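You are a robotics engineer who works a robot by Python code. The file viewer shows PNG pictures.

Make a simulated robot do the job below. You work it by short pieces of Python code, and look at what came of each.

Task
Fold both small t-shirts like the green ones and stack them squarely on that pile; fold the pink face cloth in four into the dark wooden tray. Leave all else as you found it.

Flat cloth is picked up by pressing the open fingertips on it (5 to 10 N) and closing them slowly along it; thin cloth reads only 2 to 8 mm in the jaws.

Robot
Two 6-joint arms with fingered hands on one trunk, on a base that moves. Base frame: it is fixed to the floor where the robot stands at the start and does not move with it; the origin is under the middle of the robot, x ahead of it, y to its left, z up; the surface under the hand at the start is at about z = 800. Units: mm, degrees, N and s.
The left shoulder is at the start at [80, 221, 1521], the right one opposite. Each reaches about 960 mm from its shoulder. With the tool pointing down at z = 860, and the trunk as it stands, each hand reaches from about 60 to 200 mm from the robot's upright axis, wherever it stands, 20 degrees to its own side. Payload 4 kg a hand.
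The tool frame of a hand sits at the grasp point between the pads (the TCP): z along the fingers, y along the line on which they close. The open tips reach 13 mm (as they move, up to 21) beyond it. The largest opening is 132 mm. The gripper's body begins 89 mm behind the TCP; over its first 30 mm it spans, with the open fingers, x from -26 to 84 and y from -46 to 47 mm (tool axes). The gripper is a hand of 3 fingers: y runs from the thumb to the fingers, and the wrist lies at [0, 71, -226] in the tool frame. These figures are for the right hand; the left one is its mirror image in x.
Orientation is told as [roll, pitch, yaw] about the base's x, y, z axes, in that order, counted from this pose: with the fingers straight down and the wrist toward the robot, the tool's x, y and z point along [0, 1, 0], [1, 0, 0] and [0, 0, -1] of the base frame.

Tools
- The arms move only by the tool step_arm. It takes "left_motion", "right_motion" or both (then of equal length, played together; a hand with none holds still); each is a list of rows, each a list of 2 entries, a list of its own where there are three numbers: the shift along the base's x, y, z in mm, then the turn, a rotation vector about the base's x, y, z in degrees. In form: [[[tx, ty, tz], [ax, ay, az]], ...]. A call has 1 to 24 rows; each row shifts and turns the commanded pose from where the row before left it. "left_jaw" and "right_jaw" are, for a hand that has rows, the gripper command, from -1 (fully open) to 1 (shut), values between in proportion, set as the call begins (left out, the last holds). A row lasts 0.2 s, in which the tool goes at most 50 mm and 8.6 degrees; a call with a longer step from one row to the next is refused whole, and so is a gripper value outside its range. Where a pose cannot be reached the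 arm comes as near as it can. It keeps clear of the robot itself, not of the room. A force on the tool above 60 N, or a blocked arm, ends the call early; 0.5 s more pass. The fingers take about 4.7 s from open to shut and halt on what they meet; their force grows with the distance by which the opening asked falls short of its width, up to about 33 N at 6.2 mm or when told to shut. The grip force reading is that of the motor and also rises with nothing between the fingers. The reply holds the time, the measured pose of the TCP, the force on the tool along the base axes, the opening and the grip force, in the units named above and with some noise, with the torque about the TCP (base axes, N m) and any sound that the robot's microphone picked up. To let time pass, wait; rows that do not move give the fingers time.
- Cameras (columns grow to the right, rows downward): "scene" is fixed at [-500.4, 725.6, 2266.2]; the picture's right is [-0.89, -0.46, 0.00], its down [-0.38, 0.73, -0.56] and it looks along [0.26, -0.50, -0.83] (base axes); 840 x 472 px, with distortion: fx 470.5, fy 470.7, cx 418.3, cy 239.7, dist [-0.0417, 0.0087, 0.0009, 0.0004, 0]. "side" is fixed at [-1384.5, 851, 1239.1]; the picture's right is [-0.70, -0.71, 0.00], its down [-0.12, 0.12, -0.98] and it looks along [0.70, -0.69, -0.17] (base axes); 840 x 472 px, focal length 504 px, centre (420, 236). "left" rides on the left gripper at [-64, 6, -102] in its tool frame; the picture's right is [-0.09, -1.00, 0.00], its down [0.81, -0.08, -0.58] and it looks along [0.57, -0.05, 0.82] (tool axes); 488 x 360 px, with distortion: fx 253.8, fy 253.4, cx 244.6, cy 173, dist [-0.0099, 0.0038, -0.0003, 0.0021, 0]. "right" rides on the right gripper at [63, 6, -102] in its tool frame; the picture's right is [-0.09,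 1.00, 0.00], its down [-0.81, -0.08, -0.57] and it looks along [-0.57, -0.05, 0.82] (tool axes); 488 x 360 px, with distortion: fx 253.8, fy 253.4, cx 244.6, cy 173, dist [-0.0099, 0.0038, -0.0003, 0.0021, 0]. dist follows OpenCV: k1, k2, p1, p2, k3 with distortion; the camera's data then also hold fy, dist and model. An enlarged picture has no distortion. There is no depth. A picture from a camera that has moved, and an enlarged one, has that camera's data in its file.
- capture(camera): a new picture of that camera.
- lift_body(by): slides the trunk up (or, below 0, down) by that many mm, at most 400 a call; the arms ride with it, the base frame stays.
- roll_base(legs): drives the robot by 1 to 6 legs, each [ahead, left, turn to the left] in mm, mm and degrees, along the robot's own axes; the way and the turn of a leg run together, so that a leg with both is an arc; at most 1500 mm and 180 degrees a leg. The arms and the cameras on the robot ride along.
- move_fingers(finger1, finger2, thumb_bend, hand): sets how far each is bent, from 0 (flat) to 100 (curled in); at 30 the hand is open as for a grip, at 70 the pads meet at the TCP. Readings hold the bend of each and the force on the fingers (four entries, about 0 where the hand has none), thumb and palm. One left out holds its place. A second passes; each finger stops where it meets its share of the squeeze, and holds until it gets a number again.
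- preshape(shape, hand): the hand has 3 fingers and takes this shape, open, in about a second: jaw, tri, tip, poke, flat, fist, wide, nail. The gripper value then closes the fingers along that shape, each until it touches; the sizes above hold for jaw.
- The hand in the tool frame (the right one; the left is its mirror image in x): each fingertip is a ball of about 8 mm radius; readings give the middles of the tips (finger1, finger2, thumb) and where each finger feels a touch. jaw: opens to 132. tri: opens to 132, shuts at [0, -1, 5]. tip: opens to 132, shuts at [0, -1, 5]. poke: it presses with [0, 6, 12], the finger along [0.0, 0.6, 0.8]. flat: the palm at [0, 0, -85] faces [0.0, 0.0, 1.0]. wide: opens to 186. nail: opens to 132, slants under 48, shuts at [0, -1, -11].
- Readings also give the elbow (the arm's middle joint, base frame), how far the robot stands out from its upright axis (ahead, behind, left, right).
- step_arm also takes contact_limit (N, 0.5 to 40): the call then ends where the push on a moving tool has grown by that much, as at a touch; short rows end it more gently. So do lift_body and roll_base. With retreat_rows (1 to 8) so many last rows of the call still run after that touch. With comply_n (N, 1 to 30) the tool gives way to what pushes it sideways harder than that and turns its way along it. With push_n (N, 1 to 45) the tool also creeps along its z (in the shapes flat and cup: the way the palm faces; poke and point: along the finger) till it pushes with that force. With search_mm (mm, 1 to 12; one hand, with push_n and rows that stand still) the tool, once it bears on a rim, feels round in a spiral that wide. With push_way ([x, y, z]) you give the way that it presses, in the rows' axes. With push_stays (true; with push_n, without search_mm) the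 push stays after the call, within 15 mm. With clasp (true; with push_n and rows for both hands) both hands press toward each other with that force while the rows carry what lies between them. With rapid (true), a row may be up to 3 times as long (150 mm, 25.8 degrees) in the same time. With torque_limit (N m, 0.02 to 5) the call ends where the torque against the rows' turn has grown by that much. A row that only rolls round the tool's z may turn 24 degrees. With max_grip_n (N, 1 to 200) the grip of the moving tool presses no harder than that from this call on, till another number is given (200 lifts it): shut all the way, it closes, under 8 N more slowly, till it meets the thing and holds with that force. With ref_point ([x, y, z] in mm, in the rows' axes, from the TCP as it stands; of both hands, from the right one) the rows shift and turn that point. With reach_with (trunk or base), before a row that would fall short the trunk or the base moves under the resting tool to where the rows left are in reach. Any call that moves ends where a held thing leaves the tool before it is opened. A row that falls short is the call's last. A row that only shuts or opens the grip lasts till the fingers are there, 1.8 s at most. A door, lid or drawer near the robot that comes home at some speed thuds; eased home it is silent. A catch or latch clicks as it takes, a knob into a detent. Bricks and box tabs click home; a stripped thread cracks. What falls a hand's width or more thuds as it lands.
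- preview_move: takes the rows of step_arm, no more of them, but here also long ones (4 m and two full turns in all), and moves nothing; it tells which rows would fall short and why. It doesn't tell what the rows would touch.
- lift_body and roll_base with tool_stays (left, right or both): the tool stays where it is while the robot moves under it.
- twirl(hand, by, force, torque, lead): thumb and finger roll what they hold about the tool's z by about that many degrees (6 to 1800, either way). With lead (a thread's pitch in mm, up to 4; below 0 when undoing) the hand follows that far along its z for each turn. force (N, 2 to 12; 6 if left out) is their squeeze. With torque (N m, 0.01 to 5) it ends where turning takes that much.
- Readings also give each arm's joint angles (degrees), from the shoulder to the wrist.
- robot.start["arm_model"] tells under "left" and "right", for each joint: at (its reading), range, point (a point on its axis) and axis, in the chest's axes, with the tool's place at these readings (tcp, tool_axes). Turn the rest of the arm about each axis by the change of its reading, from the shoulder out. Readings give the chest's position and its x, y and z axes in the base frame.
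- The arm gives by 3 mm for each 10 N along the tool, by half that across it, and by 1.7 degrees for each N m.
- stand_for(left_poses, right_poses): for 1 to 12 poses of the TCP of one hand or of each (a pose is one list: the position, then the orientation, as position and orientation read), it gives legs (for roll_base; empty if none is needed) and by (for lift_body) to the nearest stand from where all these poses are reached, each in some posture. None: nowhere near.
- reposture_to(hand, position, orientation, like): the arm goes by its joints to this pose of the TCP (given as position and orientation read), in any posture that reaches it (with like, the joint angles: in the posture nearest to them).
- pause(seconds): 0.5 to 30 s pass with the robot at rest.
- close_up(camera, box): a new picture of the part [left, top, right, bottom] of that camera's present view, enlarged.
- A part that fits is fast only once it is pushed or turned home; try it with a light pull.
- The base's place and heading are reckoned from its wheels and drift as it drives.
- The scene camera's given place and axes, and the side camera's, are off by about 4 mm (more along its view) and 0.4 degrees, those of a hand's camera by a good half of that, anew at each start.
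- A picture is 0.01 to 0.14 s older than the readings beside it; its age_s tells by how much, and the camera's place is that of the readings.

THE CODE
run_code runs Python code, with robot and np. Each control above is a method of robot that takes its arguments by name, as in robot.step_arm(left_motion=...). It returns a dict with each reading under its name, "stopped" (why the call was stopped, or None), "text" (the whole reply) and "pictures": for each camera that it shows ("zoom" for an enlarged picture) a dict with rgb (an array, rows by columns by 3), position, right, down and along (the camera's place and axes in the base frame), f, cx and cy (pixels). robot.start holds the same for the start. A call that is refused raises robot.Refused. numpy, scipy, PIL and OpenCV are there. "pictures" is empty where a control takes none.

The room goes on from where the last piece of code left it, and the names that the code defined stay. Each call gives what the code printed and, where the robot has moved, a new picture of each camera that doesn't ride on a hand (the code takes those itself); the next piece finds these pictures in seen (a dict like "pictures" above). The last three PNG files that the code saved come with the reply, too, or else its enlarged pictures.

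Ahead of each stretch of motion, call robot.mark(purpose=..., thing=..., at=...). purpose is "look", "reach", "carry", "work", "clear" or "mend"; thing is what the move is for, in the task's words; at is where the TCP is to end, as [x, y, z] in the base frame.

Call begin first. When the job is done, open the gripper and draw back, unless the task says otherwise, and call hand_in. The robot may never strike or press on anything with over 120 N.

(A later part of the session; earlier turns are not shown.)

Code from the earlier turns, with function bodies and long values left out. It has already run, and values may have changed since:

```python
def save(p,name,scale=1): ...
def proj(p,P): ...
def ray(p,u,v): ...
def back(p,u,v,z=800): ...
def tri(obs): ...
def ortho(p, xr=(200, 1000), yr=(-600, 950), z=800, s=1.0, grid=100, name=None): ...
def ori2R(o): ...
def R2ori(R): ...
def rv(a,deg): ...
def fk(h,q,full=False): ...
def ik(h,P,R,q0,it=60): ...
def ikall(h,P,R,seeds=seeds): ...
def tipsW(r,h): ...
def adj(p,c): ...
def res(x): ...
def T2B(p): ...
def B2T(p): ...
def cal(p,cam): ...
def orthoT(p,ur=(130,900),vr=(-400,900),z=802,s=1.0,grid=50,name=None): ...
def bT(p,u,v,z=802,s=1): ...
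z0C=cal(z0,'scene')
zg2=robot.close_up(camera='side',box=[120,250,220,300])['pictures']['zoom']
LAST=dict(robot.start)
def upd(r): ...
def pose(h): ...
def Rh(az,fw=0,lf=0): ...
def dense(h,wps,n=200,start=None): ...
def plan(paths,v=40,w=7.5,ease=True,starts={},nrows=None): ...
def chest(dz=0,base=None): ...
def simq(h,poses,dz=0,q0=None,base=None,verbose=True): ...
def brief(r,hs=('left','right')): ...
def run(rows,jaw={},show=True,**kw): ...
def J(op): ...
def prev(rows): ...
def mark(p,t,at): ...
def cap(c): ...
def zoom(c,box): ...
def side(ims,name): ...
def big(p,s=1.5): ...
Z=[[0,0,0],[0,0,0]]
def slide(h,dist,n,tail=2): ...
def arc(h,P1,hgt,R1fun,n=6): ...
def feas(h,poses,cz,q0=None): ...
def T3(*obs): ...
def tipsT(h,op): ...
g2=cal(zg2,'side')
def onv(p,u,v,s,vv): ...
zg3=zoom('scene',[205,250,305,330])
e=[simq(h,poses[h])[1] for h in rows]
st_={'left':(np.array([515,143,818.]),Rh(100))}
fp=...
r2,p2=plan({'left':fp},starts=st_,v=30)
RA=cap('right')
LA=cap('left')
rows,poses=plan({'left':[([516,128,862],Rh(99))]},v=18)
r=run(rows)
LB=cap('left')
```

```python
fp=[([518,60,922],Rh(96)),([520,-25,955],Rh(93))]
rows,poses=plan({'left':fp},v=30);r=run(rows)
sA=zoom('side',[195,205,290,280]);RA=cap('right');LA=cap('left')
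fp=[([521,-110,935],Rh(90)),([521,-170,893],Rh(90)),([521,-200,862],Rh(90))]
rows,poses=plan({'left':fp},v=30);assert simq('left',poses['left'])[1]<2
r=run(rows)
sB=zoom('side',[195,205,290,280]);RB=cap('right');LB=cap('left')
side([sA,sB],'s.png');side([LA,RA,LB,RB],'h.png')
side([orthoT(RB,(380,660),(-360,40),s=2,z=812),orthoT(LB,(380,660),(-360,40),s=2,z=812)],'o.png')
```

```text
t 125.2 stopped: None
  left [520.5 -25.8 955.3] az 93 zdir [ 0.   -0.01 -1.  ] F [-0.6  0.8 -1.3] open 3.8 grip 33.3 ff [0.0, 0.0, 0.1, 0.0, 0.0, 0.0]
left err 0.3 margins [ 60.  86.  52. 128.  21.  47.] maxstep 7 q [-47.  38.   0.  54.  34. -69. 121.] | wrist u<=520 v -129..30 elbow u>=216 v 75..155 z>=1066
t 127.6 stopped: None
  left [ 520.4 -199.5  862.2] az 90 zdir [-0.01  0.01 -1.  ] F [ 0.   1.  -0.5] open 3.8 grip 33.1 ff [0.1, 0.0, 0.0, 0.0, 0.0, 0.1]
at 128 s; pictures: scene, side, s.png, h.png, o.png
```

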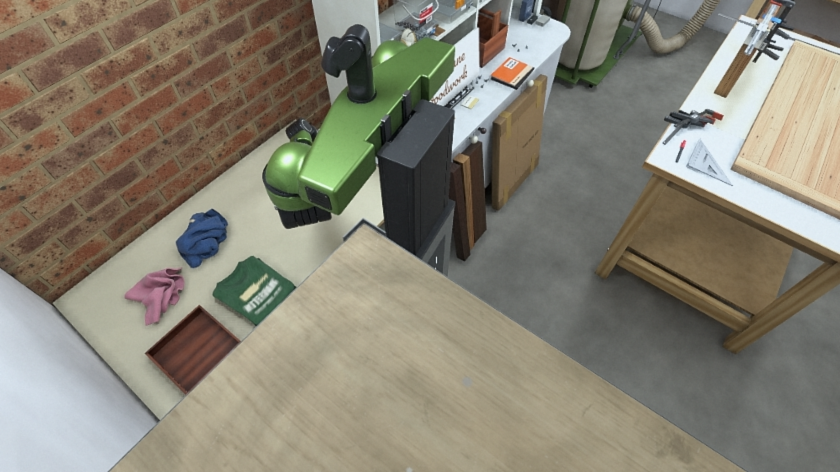

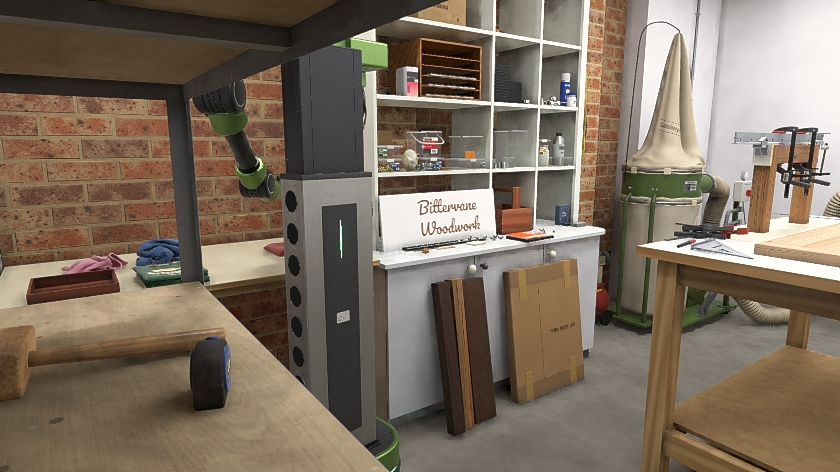

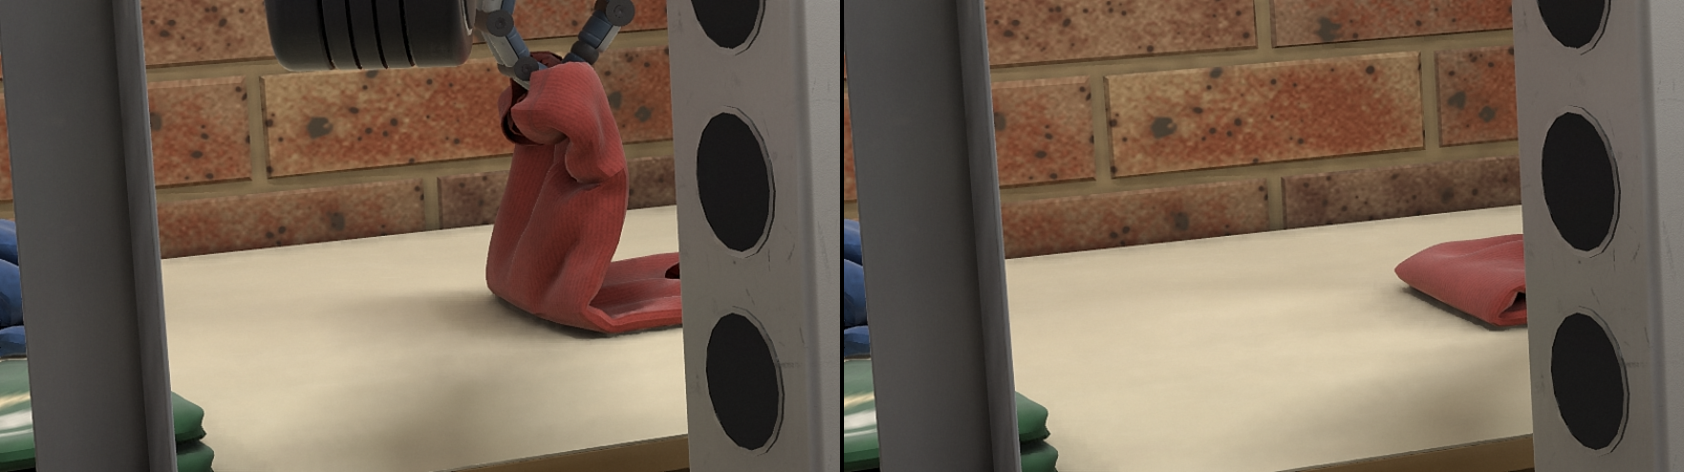

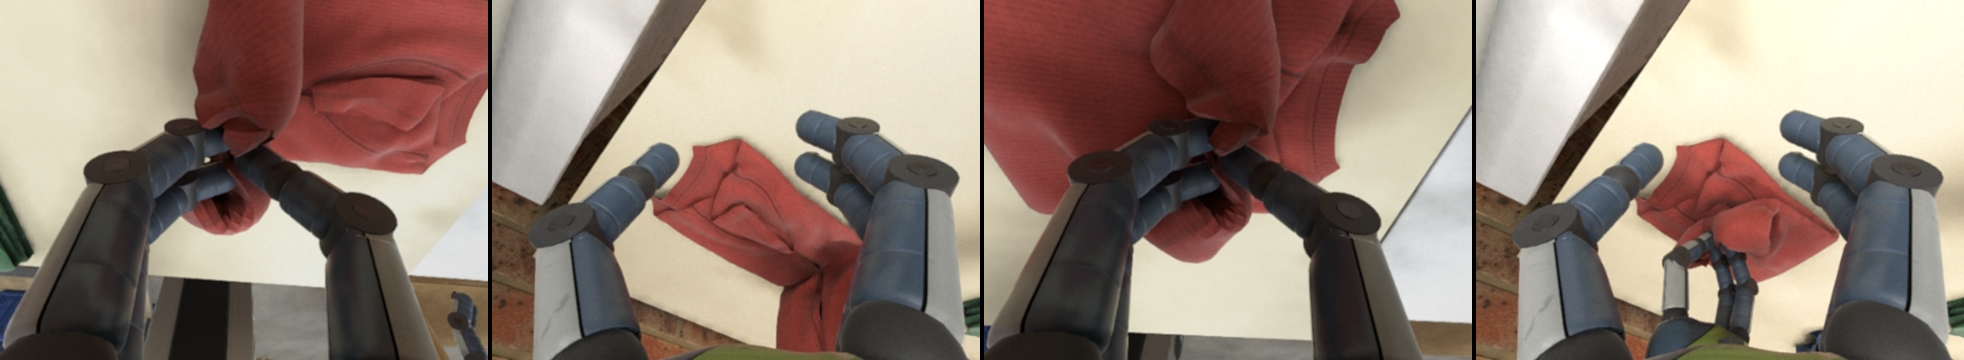

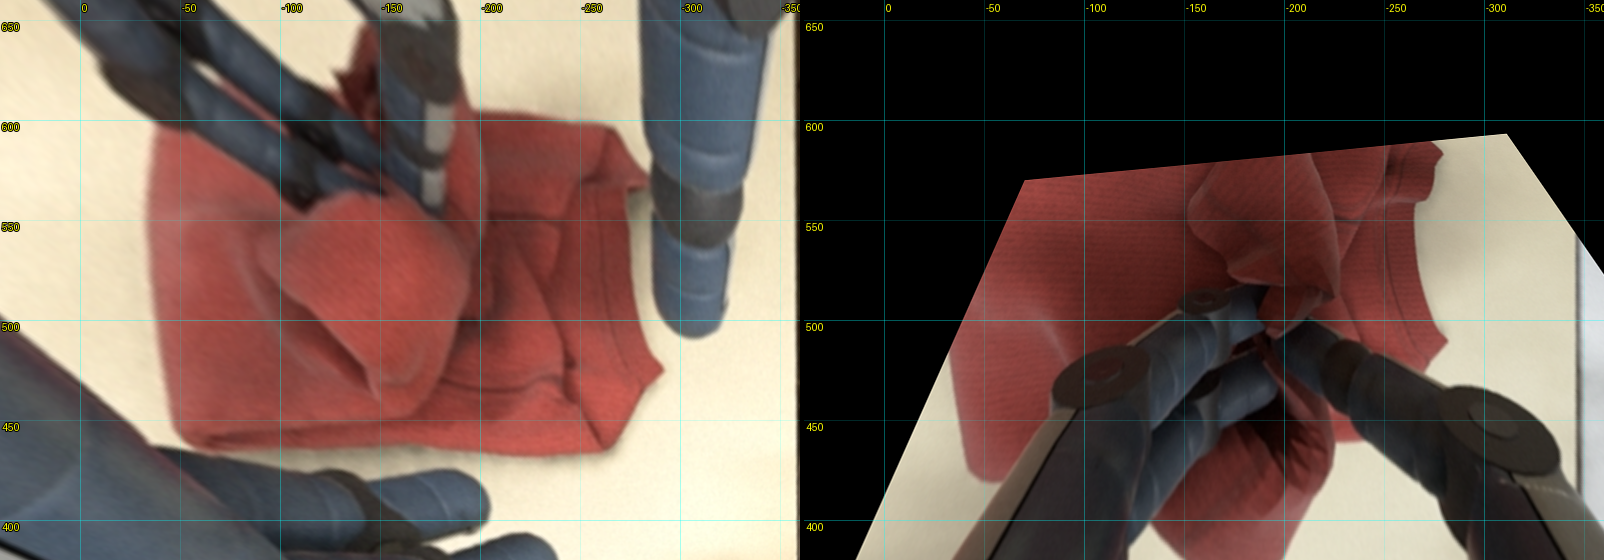

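```python
def onu(p,u,v,s,uu):
    d=B2T(ray(p,(u+.5)/s-.5,(v+.5)/s-.5));o=B2T(p['position']);return (o+d*(uu-o[0])/d[0]).round(1)
print('far corner',onu(sB,1396-844,269,1,600),'near corner',onu(sB,1492-844,321,1,440),onu(sB,1520-844,285,1,445))
zr=zoom('right',[130,110,380,310]);save(zr,'a.png',2)
save(zoom('side',[250,225,290,265]),'s.png',1.2)
```

```text
far corner [600.  -38.7 814.3] near corner [440.  -49.4 806. ] [445.  -70.5 826. ]
at 131 s; pictures: a.png, s.png
```

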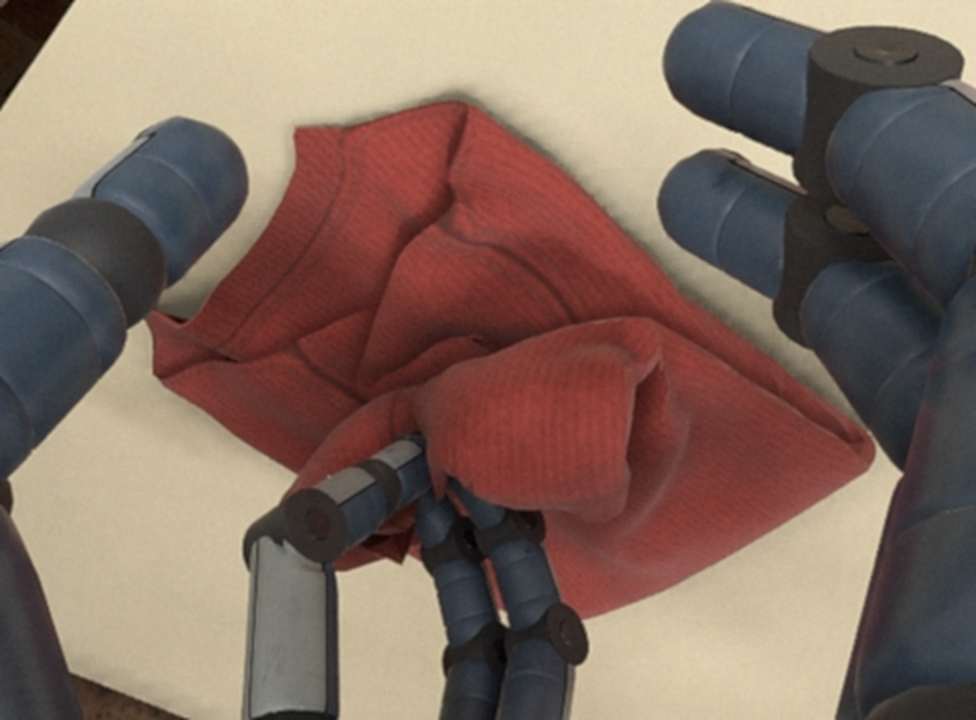

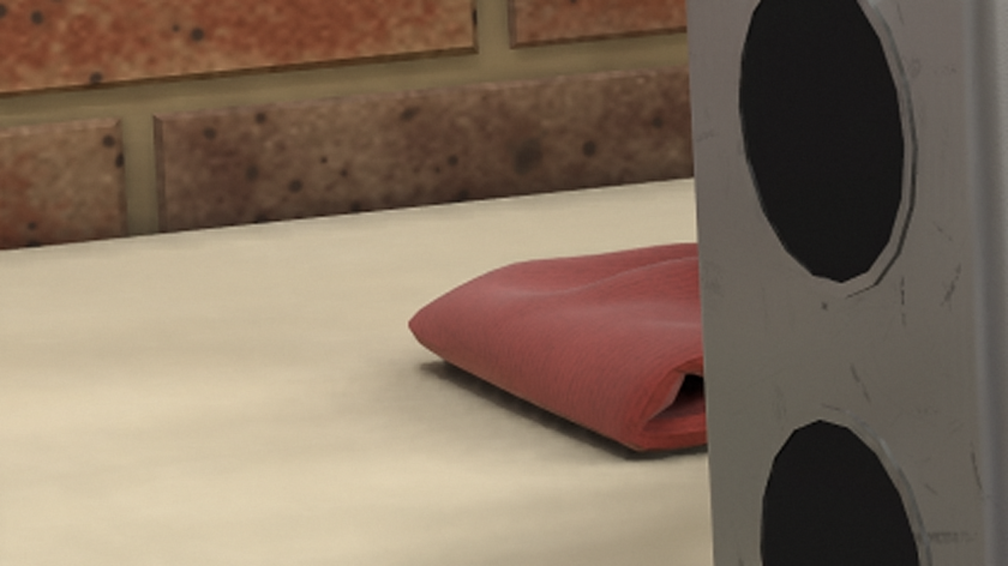

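```python
rows,poses=plan({'left':[([521,-207,846],Rh(90,0,-8))]},v=10)
r=run(rows,show=False)
rows,poses=plan({'left':[([521,-232,850],Rh(90,0,-20))]},nrows=8,ease=False);assert simq('left',poses['left'])[1]<2
r=run(rows,jaw={'left':J(48)})
print(B2T(tipsW(LAST,'left').T).T.round(1))
zr=zoom('right',[130,110,380,310]);LA=cap('left')
side([big(zr),big(LA)],'h.png')
```

```text
left err 0.3 margins [ 63.  89.  50. 107.  52.  59.] maxstep 2 q [-43.  34.   0.  52.  57. -59. 104.] | wrist u<=520 v -102..-88 elbow u>=237 v 90..97 z>=1099
t 136.3 stopped: None
  left [ 520.7 -232.6  849.2] az 90 zdir [-0.01 -0.34 -0.94] F [-0.5  0.6 -1.4] open 48.3 grip 0.0 ff [0.1, 0.0, 0.0, 0.0, 0.1, 0.0]
[[ 533.1 -204.5  834.4]
 [ 508.8 -203.4  833.4]
 [ 520.  -264.2  857.4]]
at 137 s; pictures: scene, side, h.png
```

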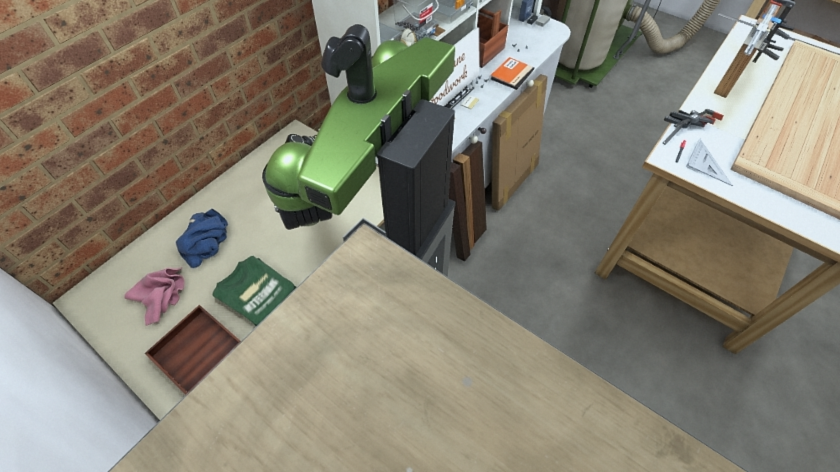

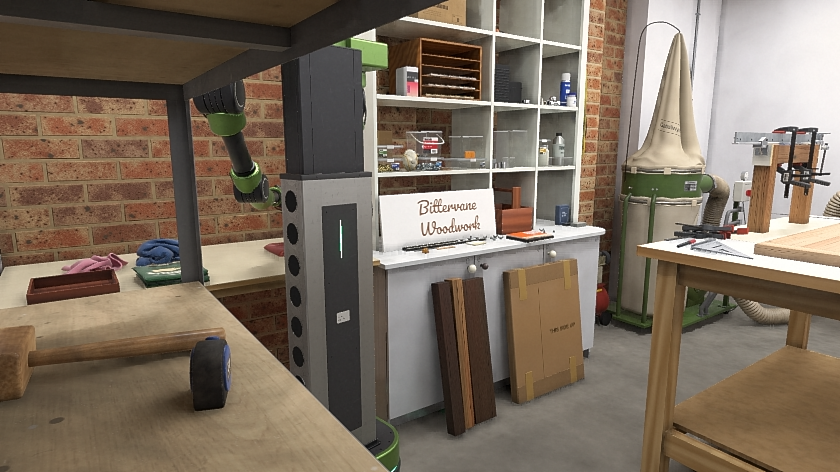

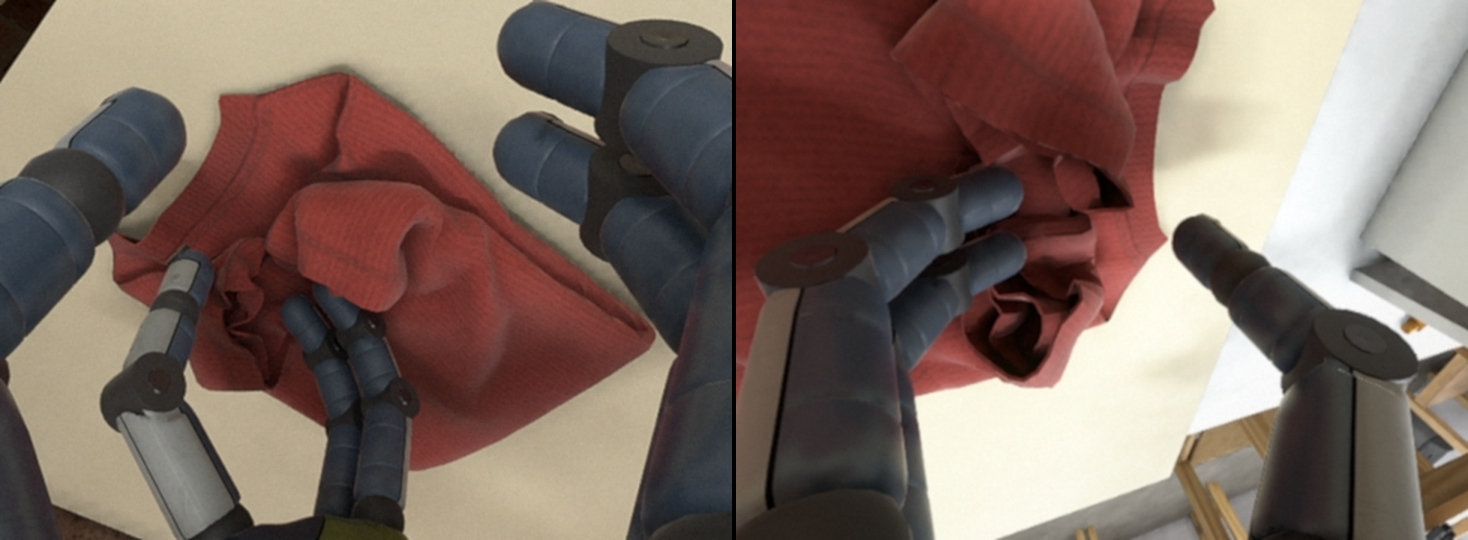

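```python
mark('clear','red t-shirt',[505,-190,935])
rows,poses=plan({'left':[([521,-240,875],Rh(90,0,-20)),([512,-195,935],Rh(90,0,-8))]},v=25);assert simq('left',poses['left'])[1]<2
r=run(rows,jaw={'left':J(100)})
zr=zoom('right',[130,110,380,310]);LA=cap('left')
side([big(zr),big(LA)],'h.png')
side([orthoT(LA,(400,640),(-320,-20),s=2.4,z=830),orthoT(zr,(400,640),(-320,-20),s=2.4,z=830)],'o.png')
```

```text
left err 0.1 margins [ 62.  90.  51. 107.  38.  47.] maxstep 5 q [-44.  33.   0.  73.  39. -77. 125.] | wrist u<=521 v -105..-93 elbow u>=231 v 90..97 z>=1094
t 138.3 stopped: None
  left [ 511.8 -195.   935. ] az 90 zdir [ 0.   -0.15 -0.99] F [-0.4  0.2 -1.3] open 101.2 grip 0.0 ff [0.0, 0.0, 0.1, 0.0, 0.1, 0.1]
at 138 s; pictures: scene, side, h.png, o.png
```

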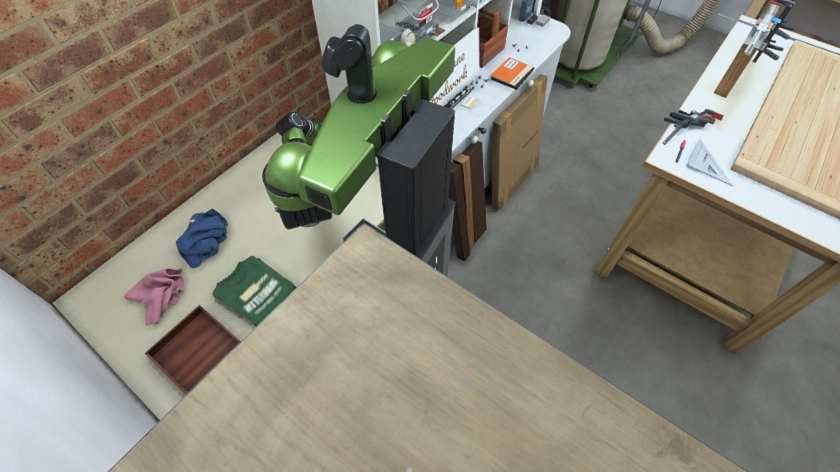

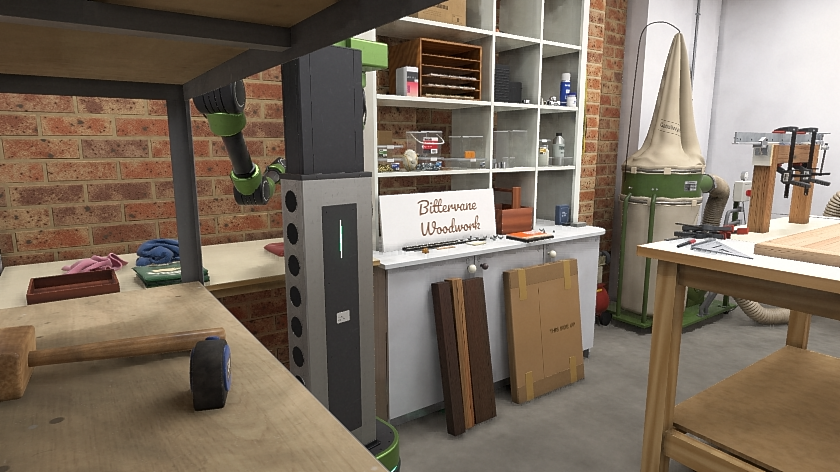

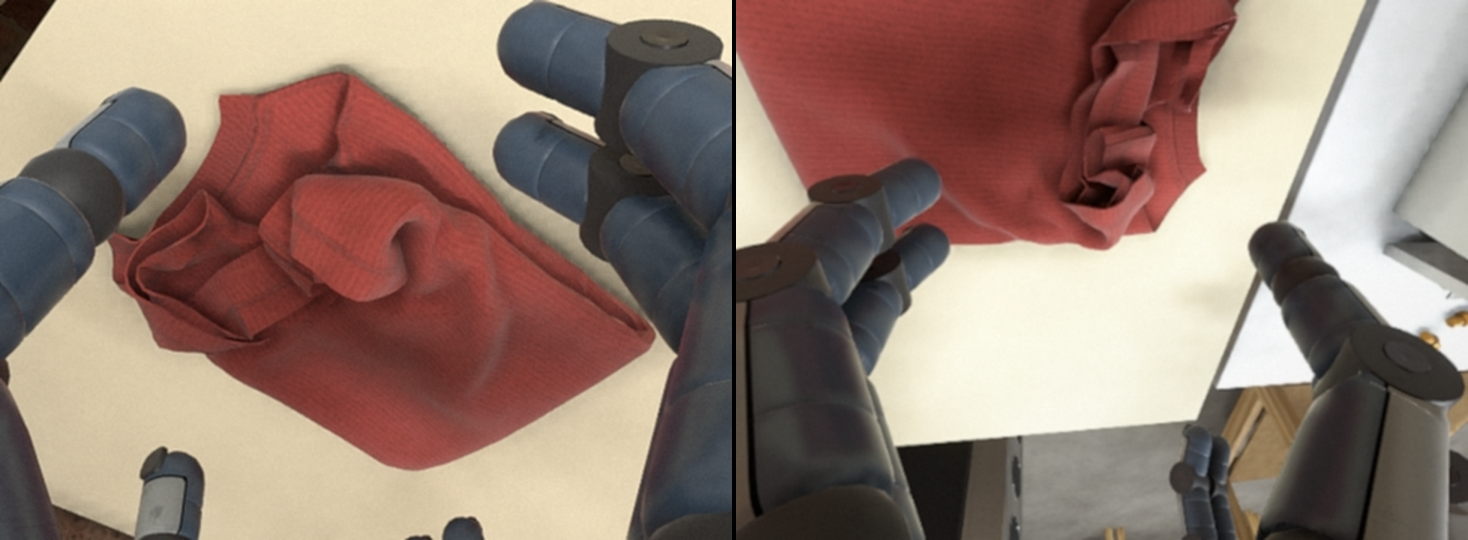

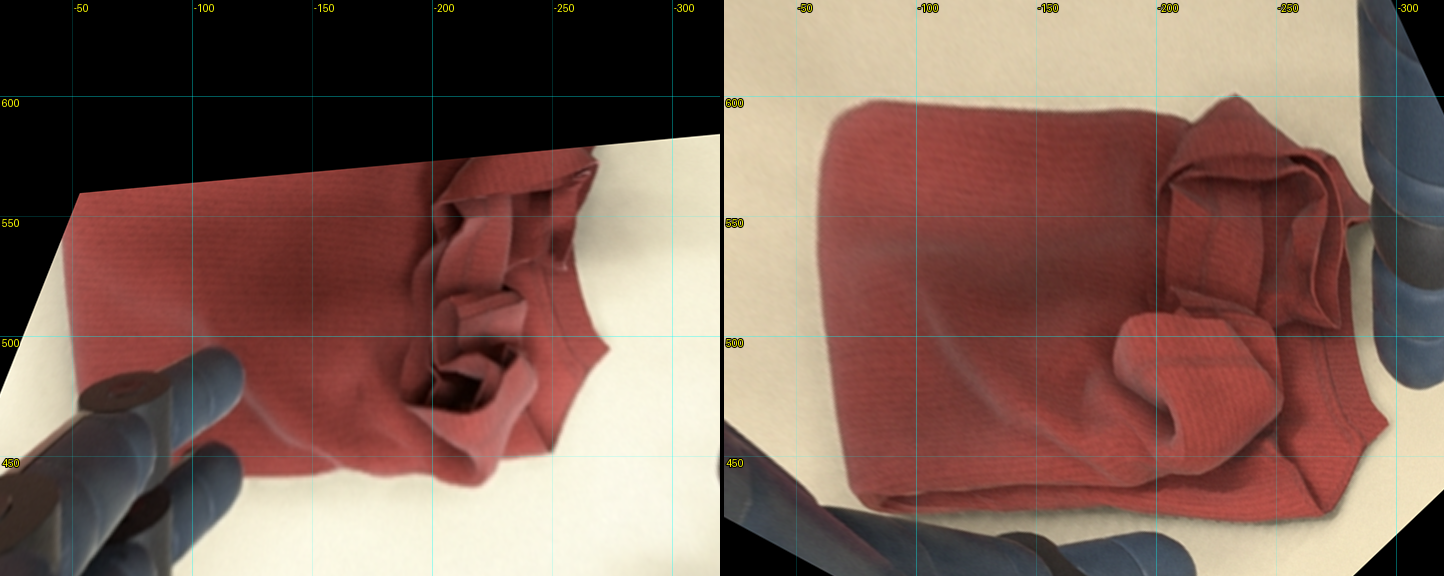

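```python
zl=zoom('left',[190,0,350,180]);zr=zoom('right',[170,150,290,260])
save(zl,'a.png',2);save(zr,'b.png',2)
```

```text
at 138 s; pictures: a.png, b.png
```

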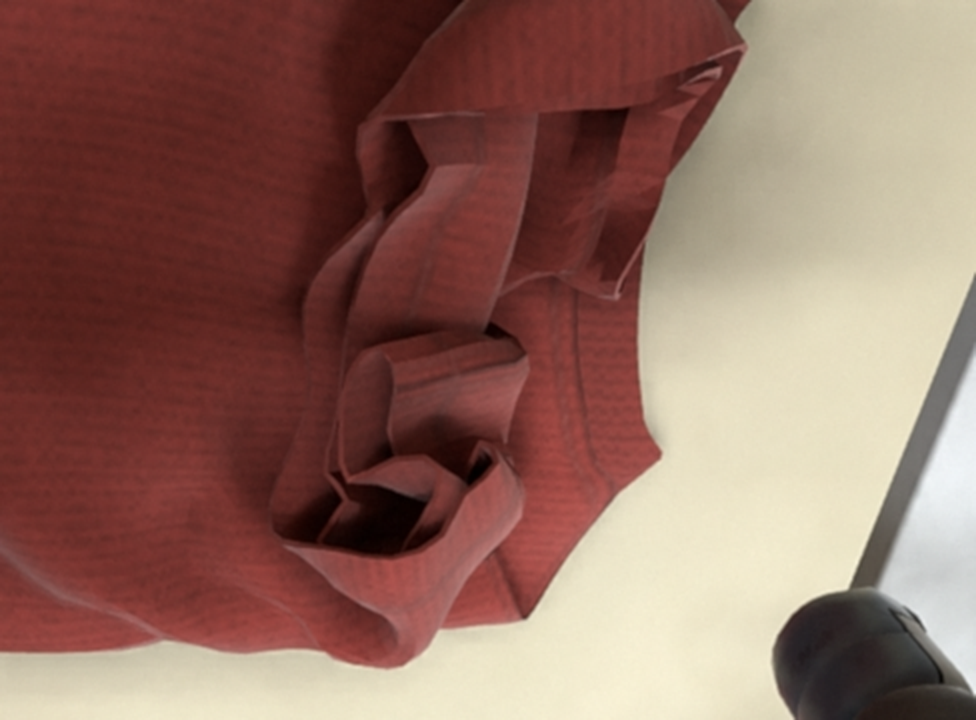

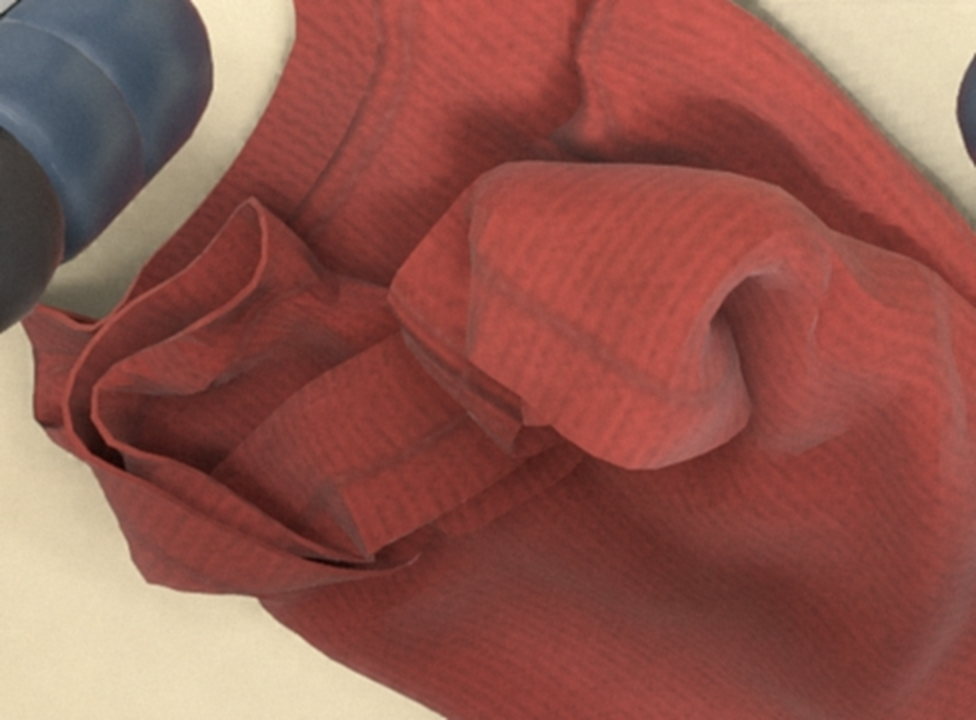

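```python
for n,a,b in[('far flap corner',(618,297),(252,200)),('far crease top',(745,47),(70,440)),('far back',(365,122),(410,563)),('far back2',(410,122),(372,558)),('near top',(290,545),(640,467)),('near top2',(420,552),(480,370)),('near flap corner',(527,358),(388,295)),('near front',(523,500),(480,175)),('fold mid',(520,220),(310,382))]:
    print(n,T3((zl,*a,2),(zr,*b,2)))
```

```text
far flap corner (array([ 523.1, -266.6,  805.9]), [[2.7, -1.4], [3.6, -0.0]])
far crease top (array([ 572.3, -267.7,  833. ]), [[-1.3, 0.7], [-1.5, 0.2]])
far back (array([ 555.3, -201.1,  832.3]), [[0.8, -0.5], [0.8, 0.0]])
far back2 (array([ 556.3, -208.9,  835. ]), [[1.2, -0.8], [1.2, 0.0]])
near top (array([ 485.5, -195.9,  850.5]), [[16.5, -10.8], [23.1, 7.3]])
near top2 (array([ 485.3, -226.2,  849.7]), [[24.0, -12.9], [34.8, 7.9]])
near flap corner (array([ 512.2, -242.2,  820.7]), [[1.1, -0.6], [1.4, 0.1]])
near front (array([ 479.3, -247.8,  821.1]), [[2.3, -1.3], [3.6, 0.4]])
fold mid (array([ 540.1, -237.3,  819.5]), [[4.2, -2.4], [5.0, 0.1]])
at 138 s; pictures: none, as the robot has not moved
```

```python
mark('mend','red t-shirt',[520,-275,824])
rows,poses=plan({'left':[([516,-90,925],Rh(90,0,-15)),([519,-20,885],Rh(90,0,-22)),([520,-15,880],Rh(90,0,-25))],
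                 'right':[([420,-260,930],Rh(148,3)),([505,-175,890],Rh(163,0,5)),([516,-163,842],Rh(165,0,5))]},v=30)
e=[simq(h,poses[h])[1] for h in rows];assert max(e)<2
r=run(rows,jaw={'left':J(50),'right':J(62)})
RA=cap('right');LA=cap('left')
side([big(LA),big(RA)],'h.png');print(B2T(tipsW(LAST,'right').T).T.round(1))
```

```text
left err 0.5 margins [ 65.  83.  61. 100.  30.  48.] maxstep 4 q [-20.  17.   0.  81.  64. -85. 102.] | wrist u<=519 v -72..144 elbow u>=181 v 109..204 z>=1042
right err 0.4 margins [ 85.  44.   7. 146.  35.  15.] maxstep 5 q [   3.   -6.    0.  112.  -11.  -68. -156.] | wrist u<=447 v -251..-164 elbow u>=9 v -207..-182 z>=1012
t 141.2 stopped: None
  left [520.  -15.1 880.8] az 90 zdir [ 0.   -0.42 -0.91] F [-1.4  0.6 -1.4] open 49.2 grip 0.1 ff [0.0, 0.1, 0.0, 0.0, 0.0, 0.1]
  right [ 515.8 -162.6  842.4] az 165 zdir [ 0.    0.09 -1.  ] F [0.2 0.  0.7] open 61.5 grip 0.0 ff [0.0, 0.1, 0.0, 0.0, 0.0, 0.0]
[[ 475.1 -163.6  836.6]
 [ 482.1 -141.2  839.8]
 [ 554.2 -172.4  838.1]]
at 141 s; pictures: scene, side, h.png
```

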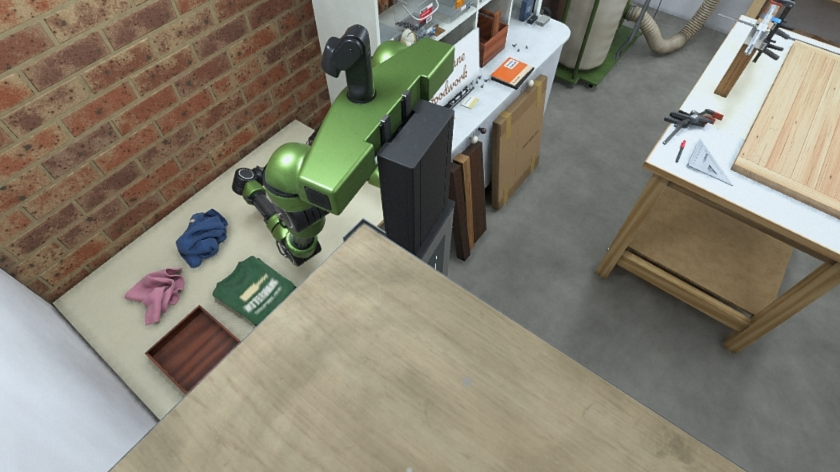

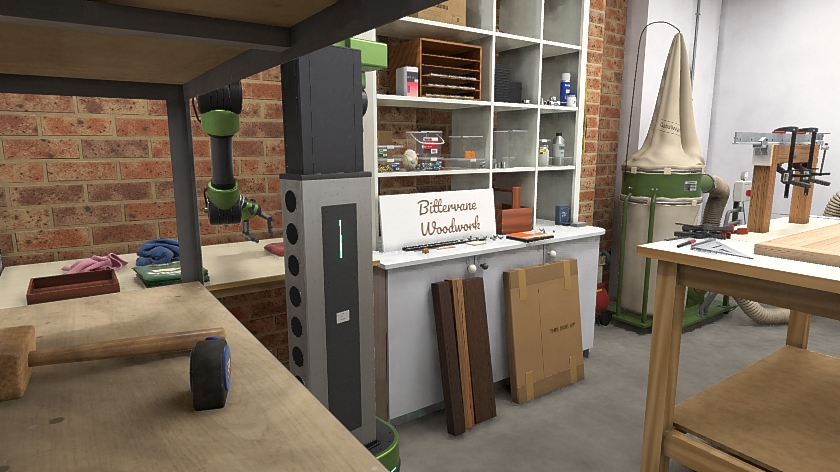

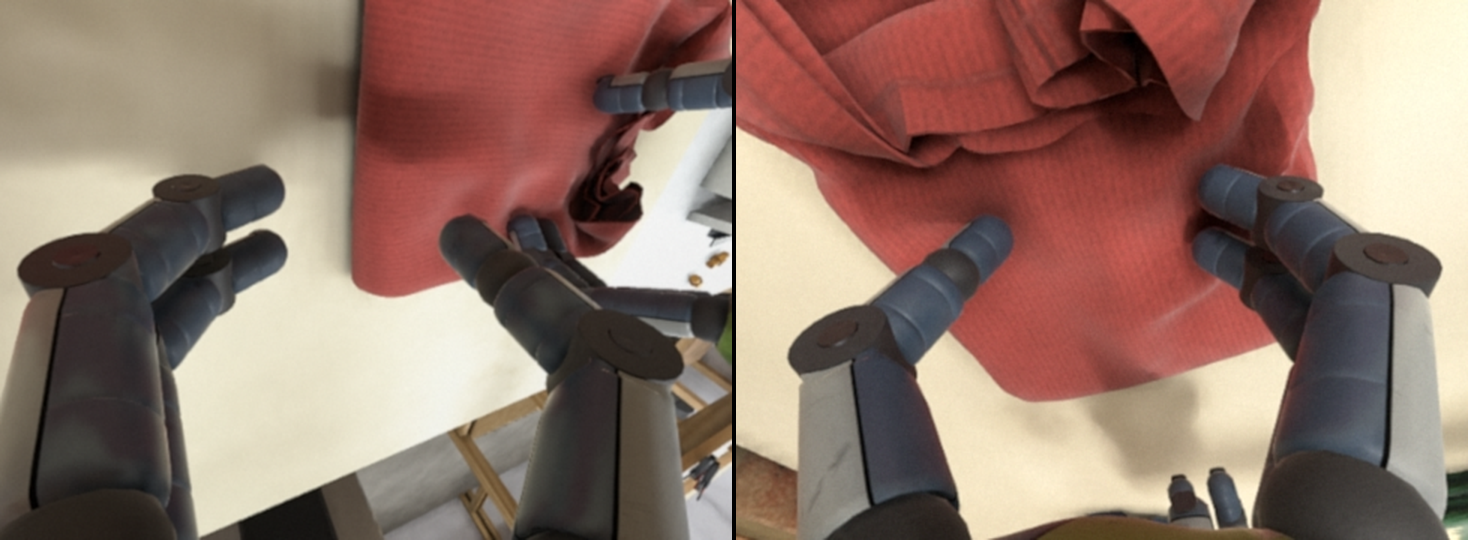

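```python
rows,poses=plan({'right':[([516,-185,840],Rh(165,-6,5)),([516,-225,837],Rh(165,-6,5))]},v=12)
e=[simq(h,poses[h])[1] for h in rows];assert max(e)<2
r=run(rows)
RA=cap('right');LA=cap('left')
rows,poses=plan({'right':[([516,-255,830],Rh(165,-3,5)),([516,-280,824],Rh(165,0,5))]},v=12)
e=[simq(h,poses[h])[1] for h in rows];assert max(e)<2
side([big(LA),big(RA)],'h.png')
```

```text
right err 0.4 margins [ 93.  60.  35. 154.  41.   4.] maxstep 3 q [  14.   -3.    0.  109.   -4.  -73. -168.] | wrist u<=471 v -227..-169 elbow u>=114 v -206..-204 z>=1012
t 143.2 stopped: None
  right [ 515.6 -224.8  836.7] az 166 zdir [-0.11  0.09 -0.99] F [0.9 0.8 0.2] open 62.4 grip 0.1 ff [0.0, 0.1, 0.1, 0.0, 0.0, 0.0]
right err 25.0 margins [ 84.  60.  38. 161.  43.   0.] maxstep 2 q [  23.   -6.    0.  108.    3.  -64. -172.] | wrist u<=469 v -281..-232 elbow u>=114 v -206..-204 z>=1012
Traceback (most recent call last):
  File "code63", line 7, in <module>
    e=[simq(h,poses[h])[1] for h in rows];assert max(e)<2
                                                 ^^^^^^^^
AssertionError
at 143 s; pictures: scene, side
```

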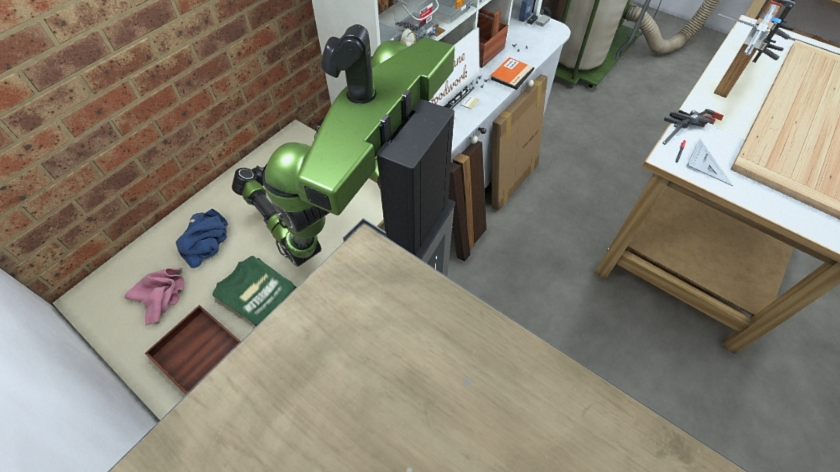

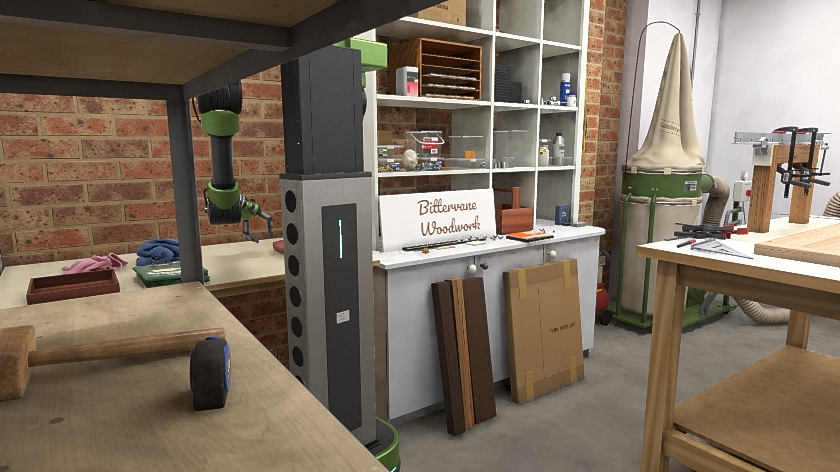

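```python
side([big(LA),big(RA)],'h.png')
side([orthoT(LA,(400,640),(-360,-20),s=2.1,z=820),orthoT(RA,(400,640),(-360,-20),s=2.1,z=825)],'o.png')
```

```text
at 143 s; pictures: h.png, o.png
```

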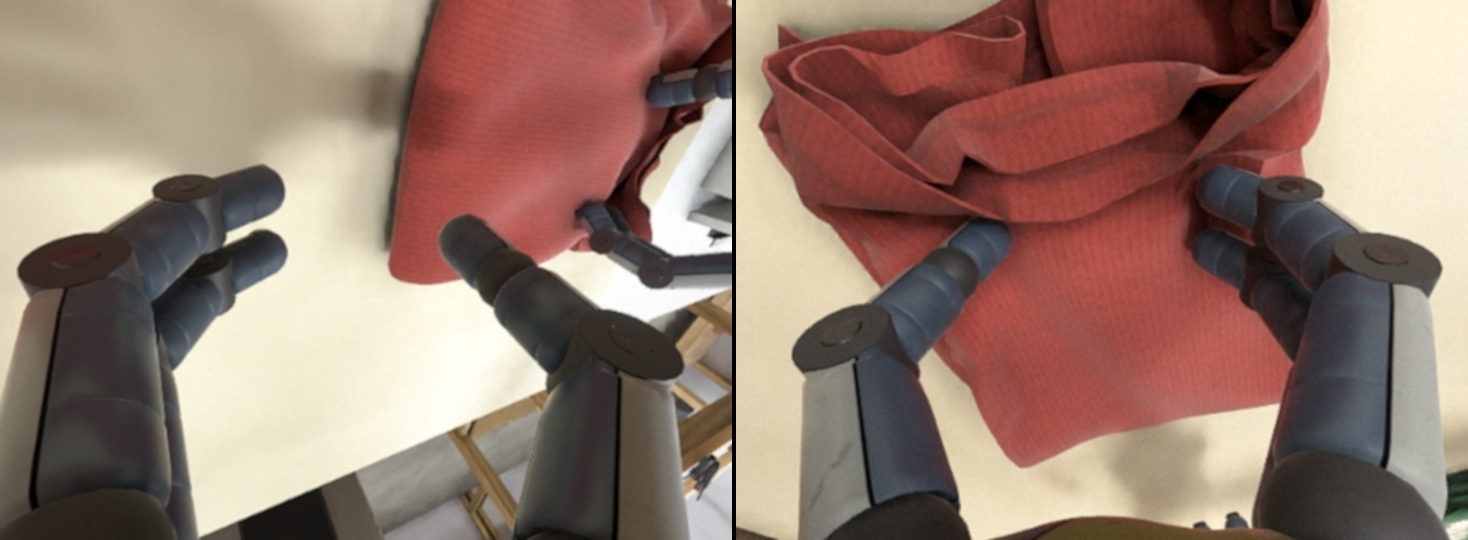

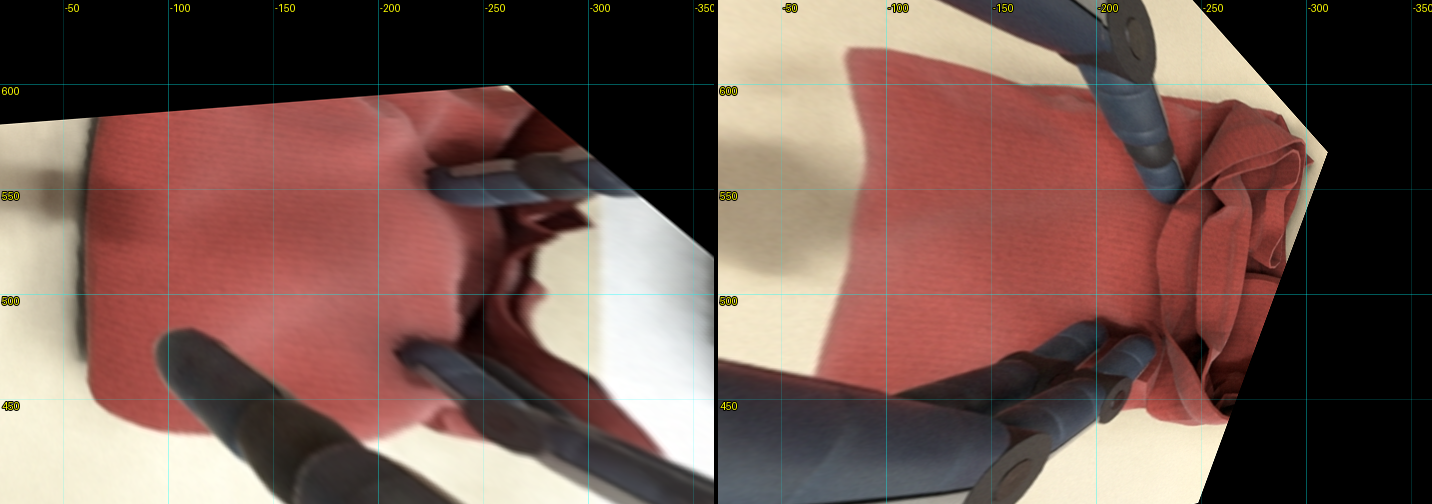

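```python
rows,poses=plan({'left':[([520,-120,880],Rh(90,0,-25)),([520,-142,850],Rh(90,0,-25))]},v=30)
e=[simq(h,poses[h])[1] for h in rows];assert max(e)<2
r=run(rows,show=False)
r=run({'left':[Z]*5},push_n=3)
print(B2T(tipsW(LAST,'left').T).T.round(1))
rows,poses=plan({'right':[([516,-258,833],Rh(163,-4,2)),([516,-296,826],Rh(158,0,0))]},v=11)
e=[simq(h,poses[h])[1] for h in rows];assert max(e)<2
r=run(rows)
RA=cap('right');LA=cap('left')
side([big(LA),big(RA)],'h.png')
```

```text
left err 0.4 margins [ 73.  83.  65. 101.  32.  67.] maxstep 4 q [-34.  23.   0.  67.  63. -69. 101.] | wrist u<=520 v 17..125 elbow u>=183 v 155..198 z>=1043
t 149.0 stopped: None
  left [ 520.5 -144.8  843.2] az 90 zdir [-0.   -0.42 -0.91] F [-1.3  0.7 -0.8] open 49.4 grip 0.2 ff [0.1, 0.1, 0.1, 0.0, 0.1, 0.1]
[[ 532.4 -116.8  824.4]
 [ 509.3 -117.4  824.7]
 [ 520.4 -176.9  853.8]]
right err 0.2 margins [ 86.  60.  38. 156.  43.   3.] maxstep 2 q [  21.   -6.    0.  109.   -8.  -64. -168.] | wrist u<=470 v -269..-229 elbow u>=114 v -206..-205 z>=1012
t 151.2 stopped: None
  right [ 516.2 -295.8  826.1] az 158 zdir [ 0.  0. -1.] F [0.3 2.1 1.8] open 61.9 grip 0.0 ff [0.0, 0.1, 0.0, 0.0, 0.1, 0.0]
at 151 s; pictures: scene, side, h.png
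```

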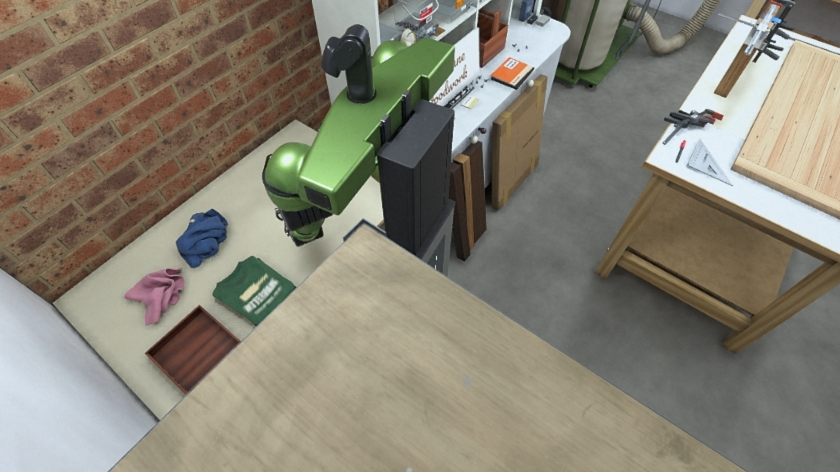

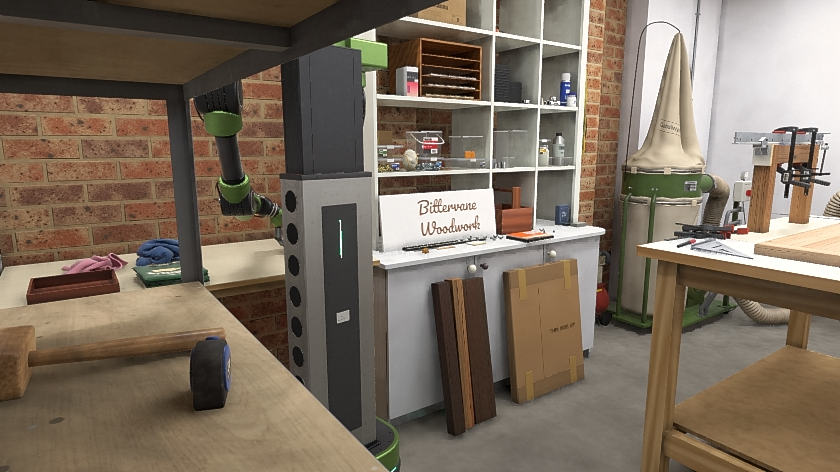

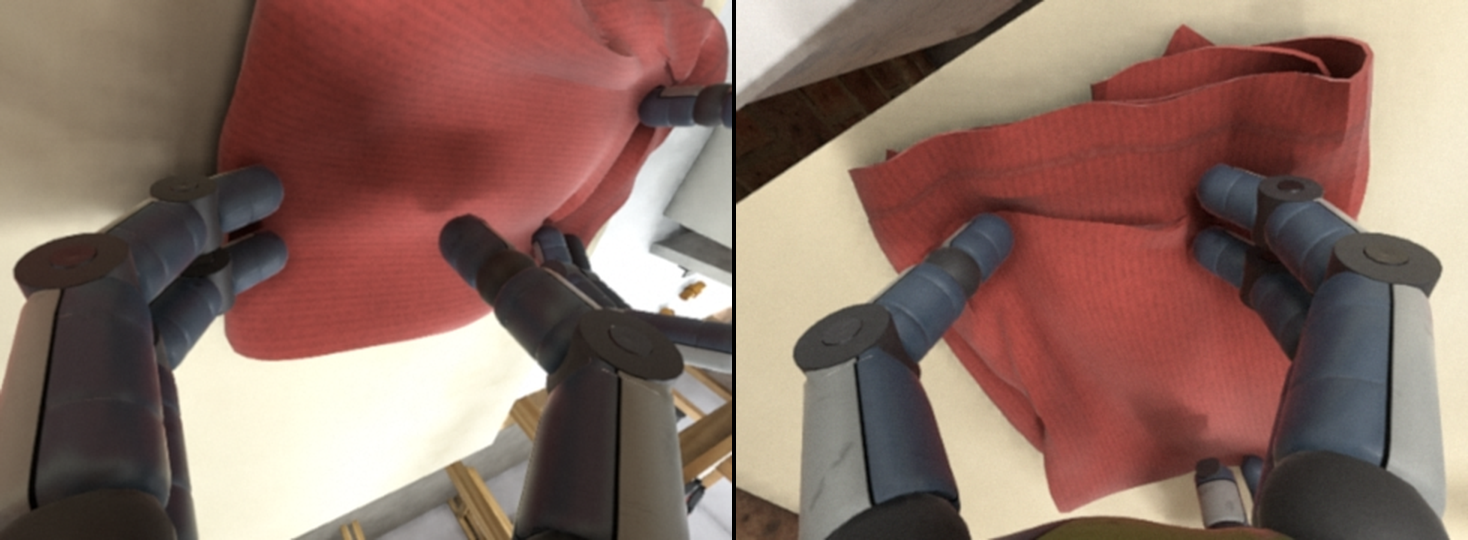

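```python
rows,poses=plan({'right':[([514,-296,850],Rh(157)),([470,-300,930],Rh(145))]},v=25)
e=[simq(h,poses[h])[1] for h in rows];assert max(e)<2
mark('clear','red t-shirt',[470,-300,930])
r=run(rows,jaw={'right':J(100)})
RA=cap('right');LA=cap('left')
side([big(LA),big(RA)],'h.png')
side([orthoT(LA,(400,640),(-380,-60),s=2.2,z=815),orthoT(RA,(400,640),(-380,-60),s=2.2,z=815)],'o.png')
```

```text
right err 0.2 margins [ 86.  58.  19. 148.  31.   4.] maxstep 4 q [  20.   -8.    0.  128.  -16.  -84. -159.] | wrist u<=449 v -269..-259 elbow u>=103 v -205..-203 z>=1012
t 153.7 stopped: None
  right [ 470.2 -300.4  929.6] az 145 zdir [-0.   -0.01 -1.  ] F [ 0.9  0.5 -0.1] open 100.0 grip 0.0 ff [0.0, 0.0, 0.0, 0.0, 0.0, 0.0]
at 154 s; pictures: scene, side, h.png, o.png
```

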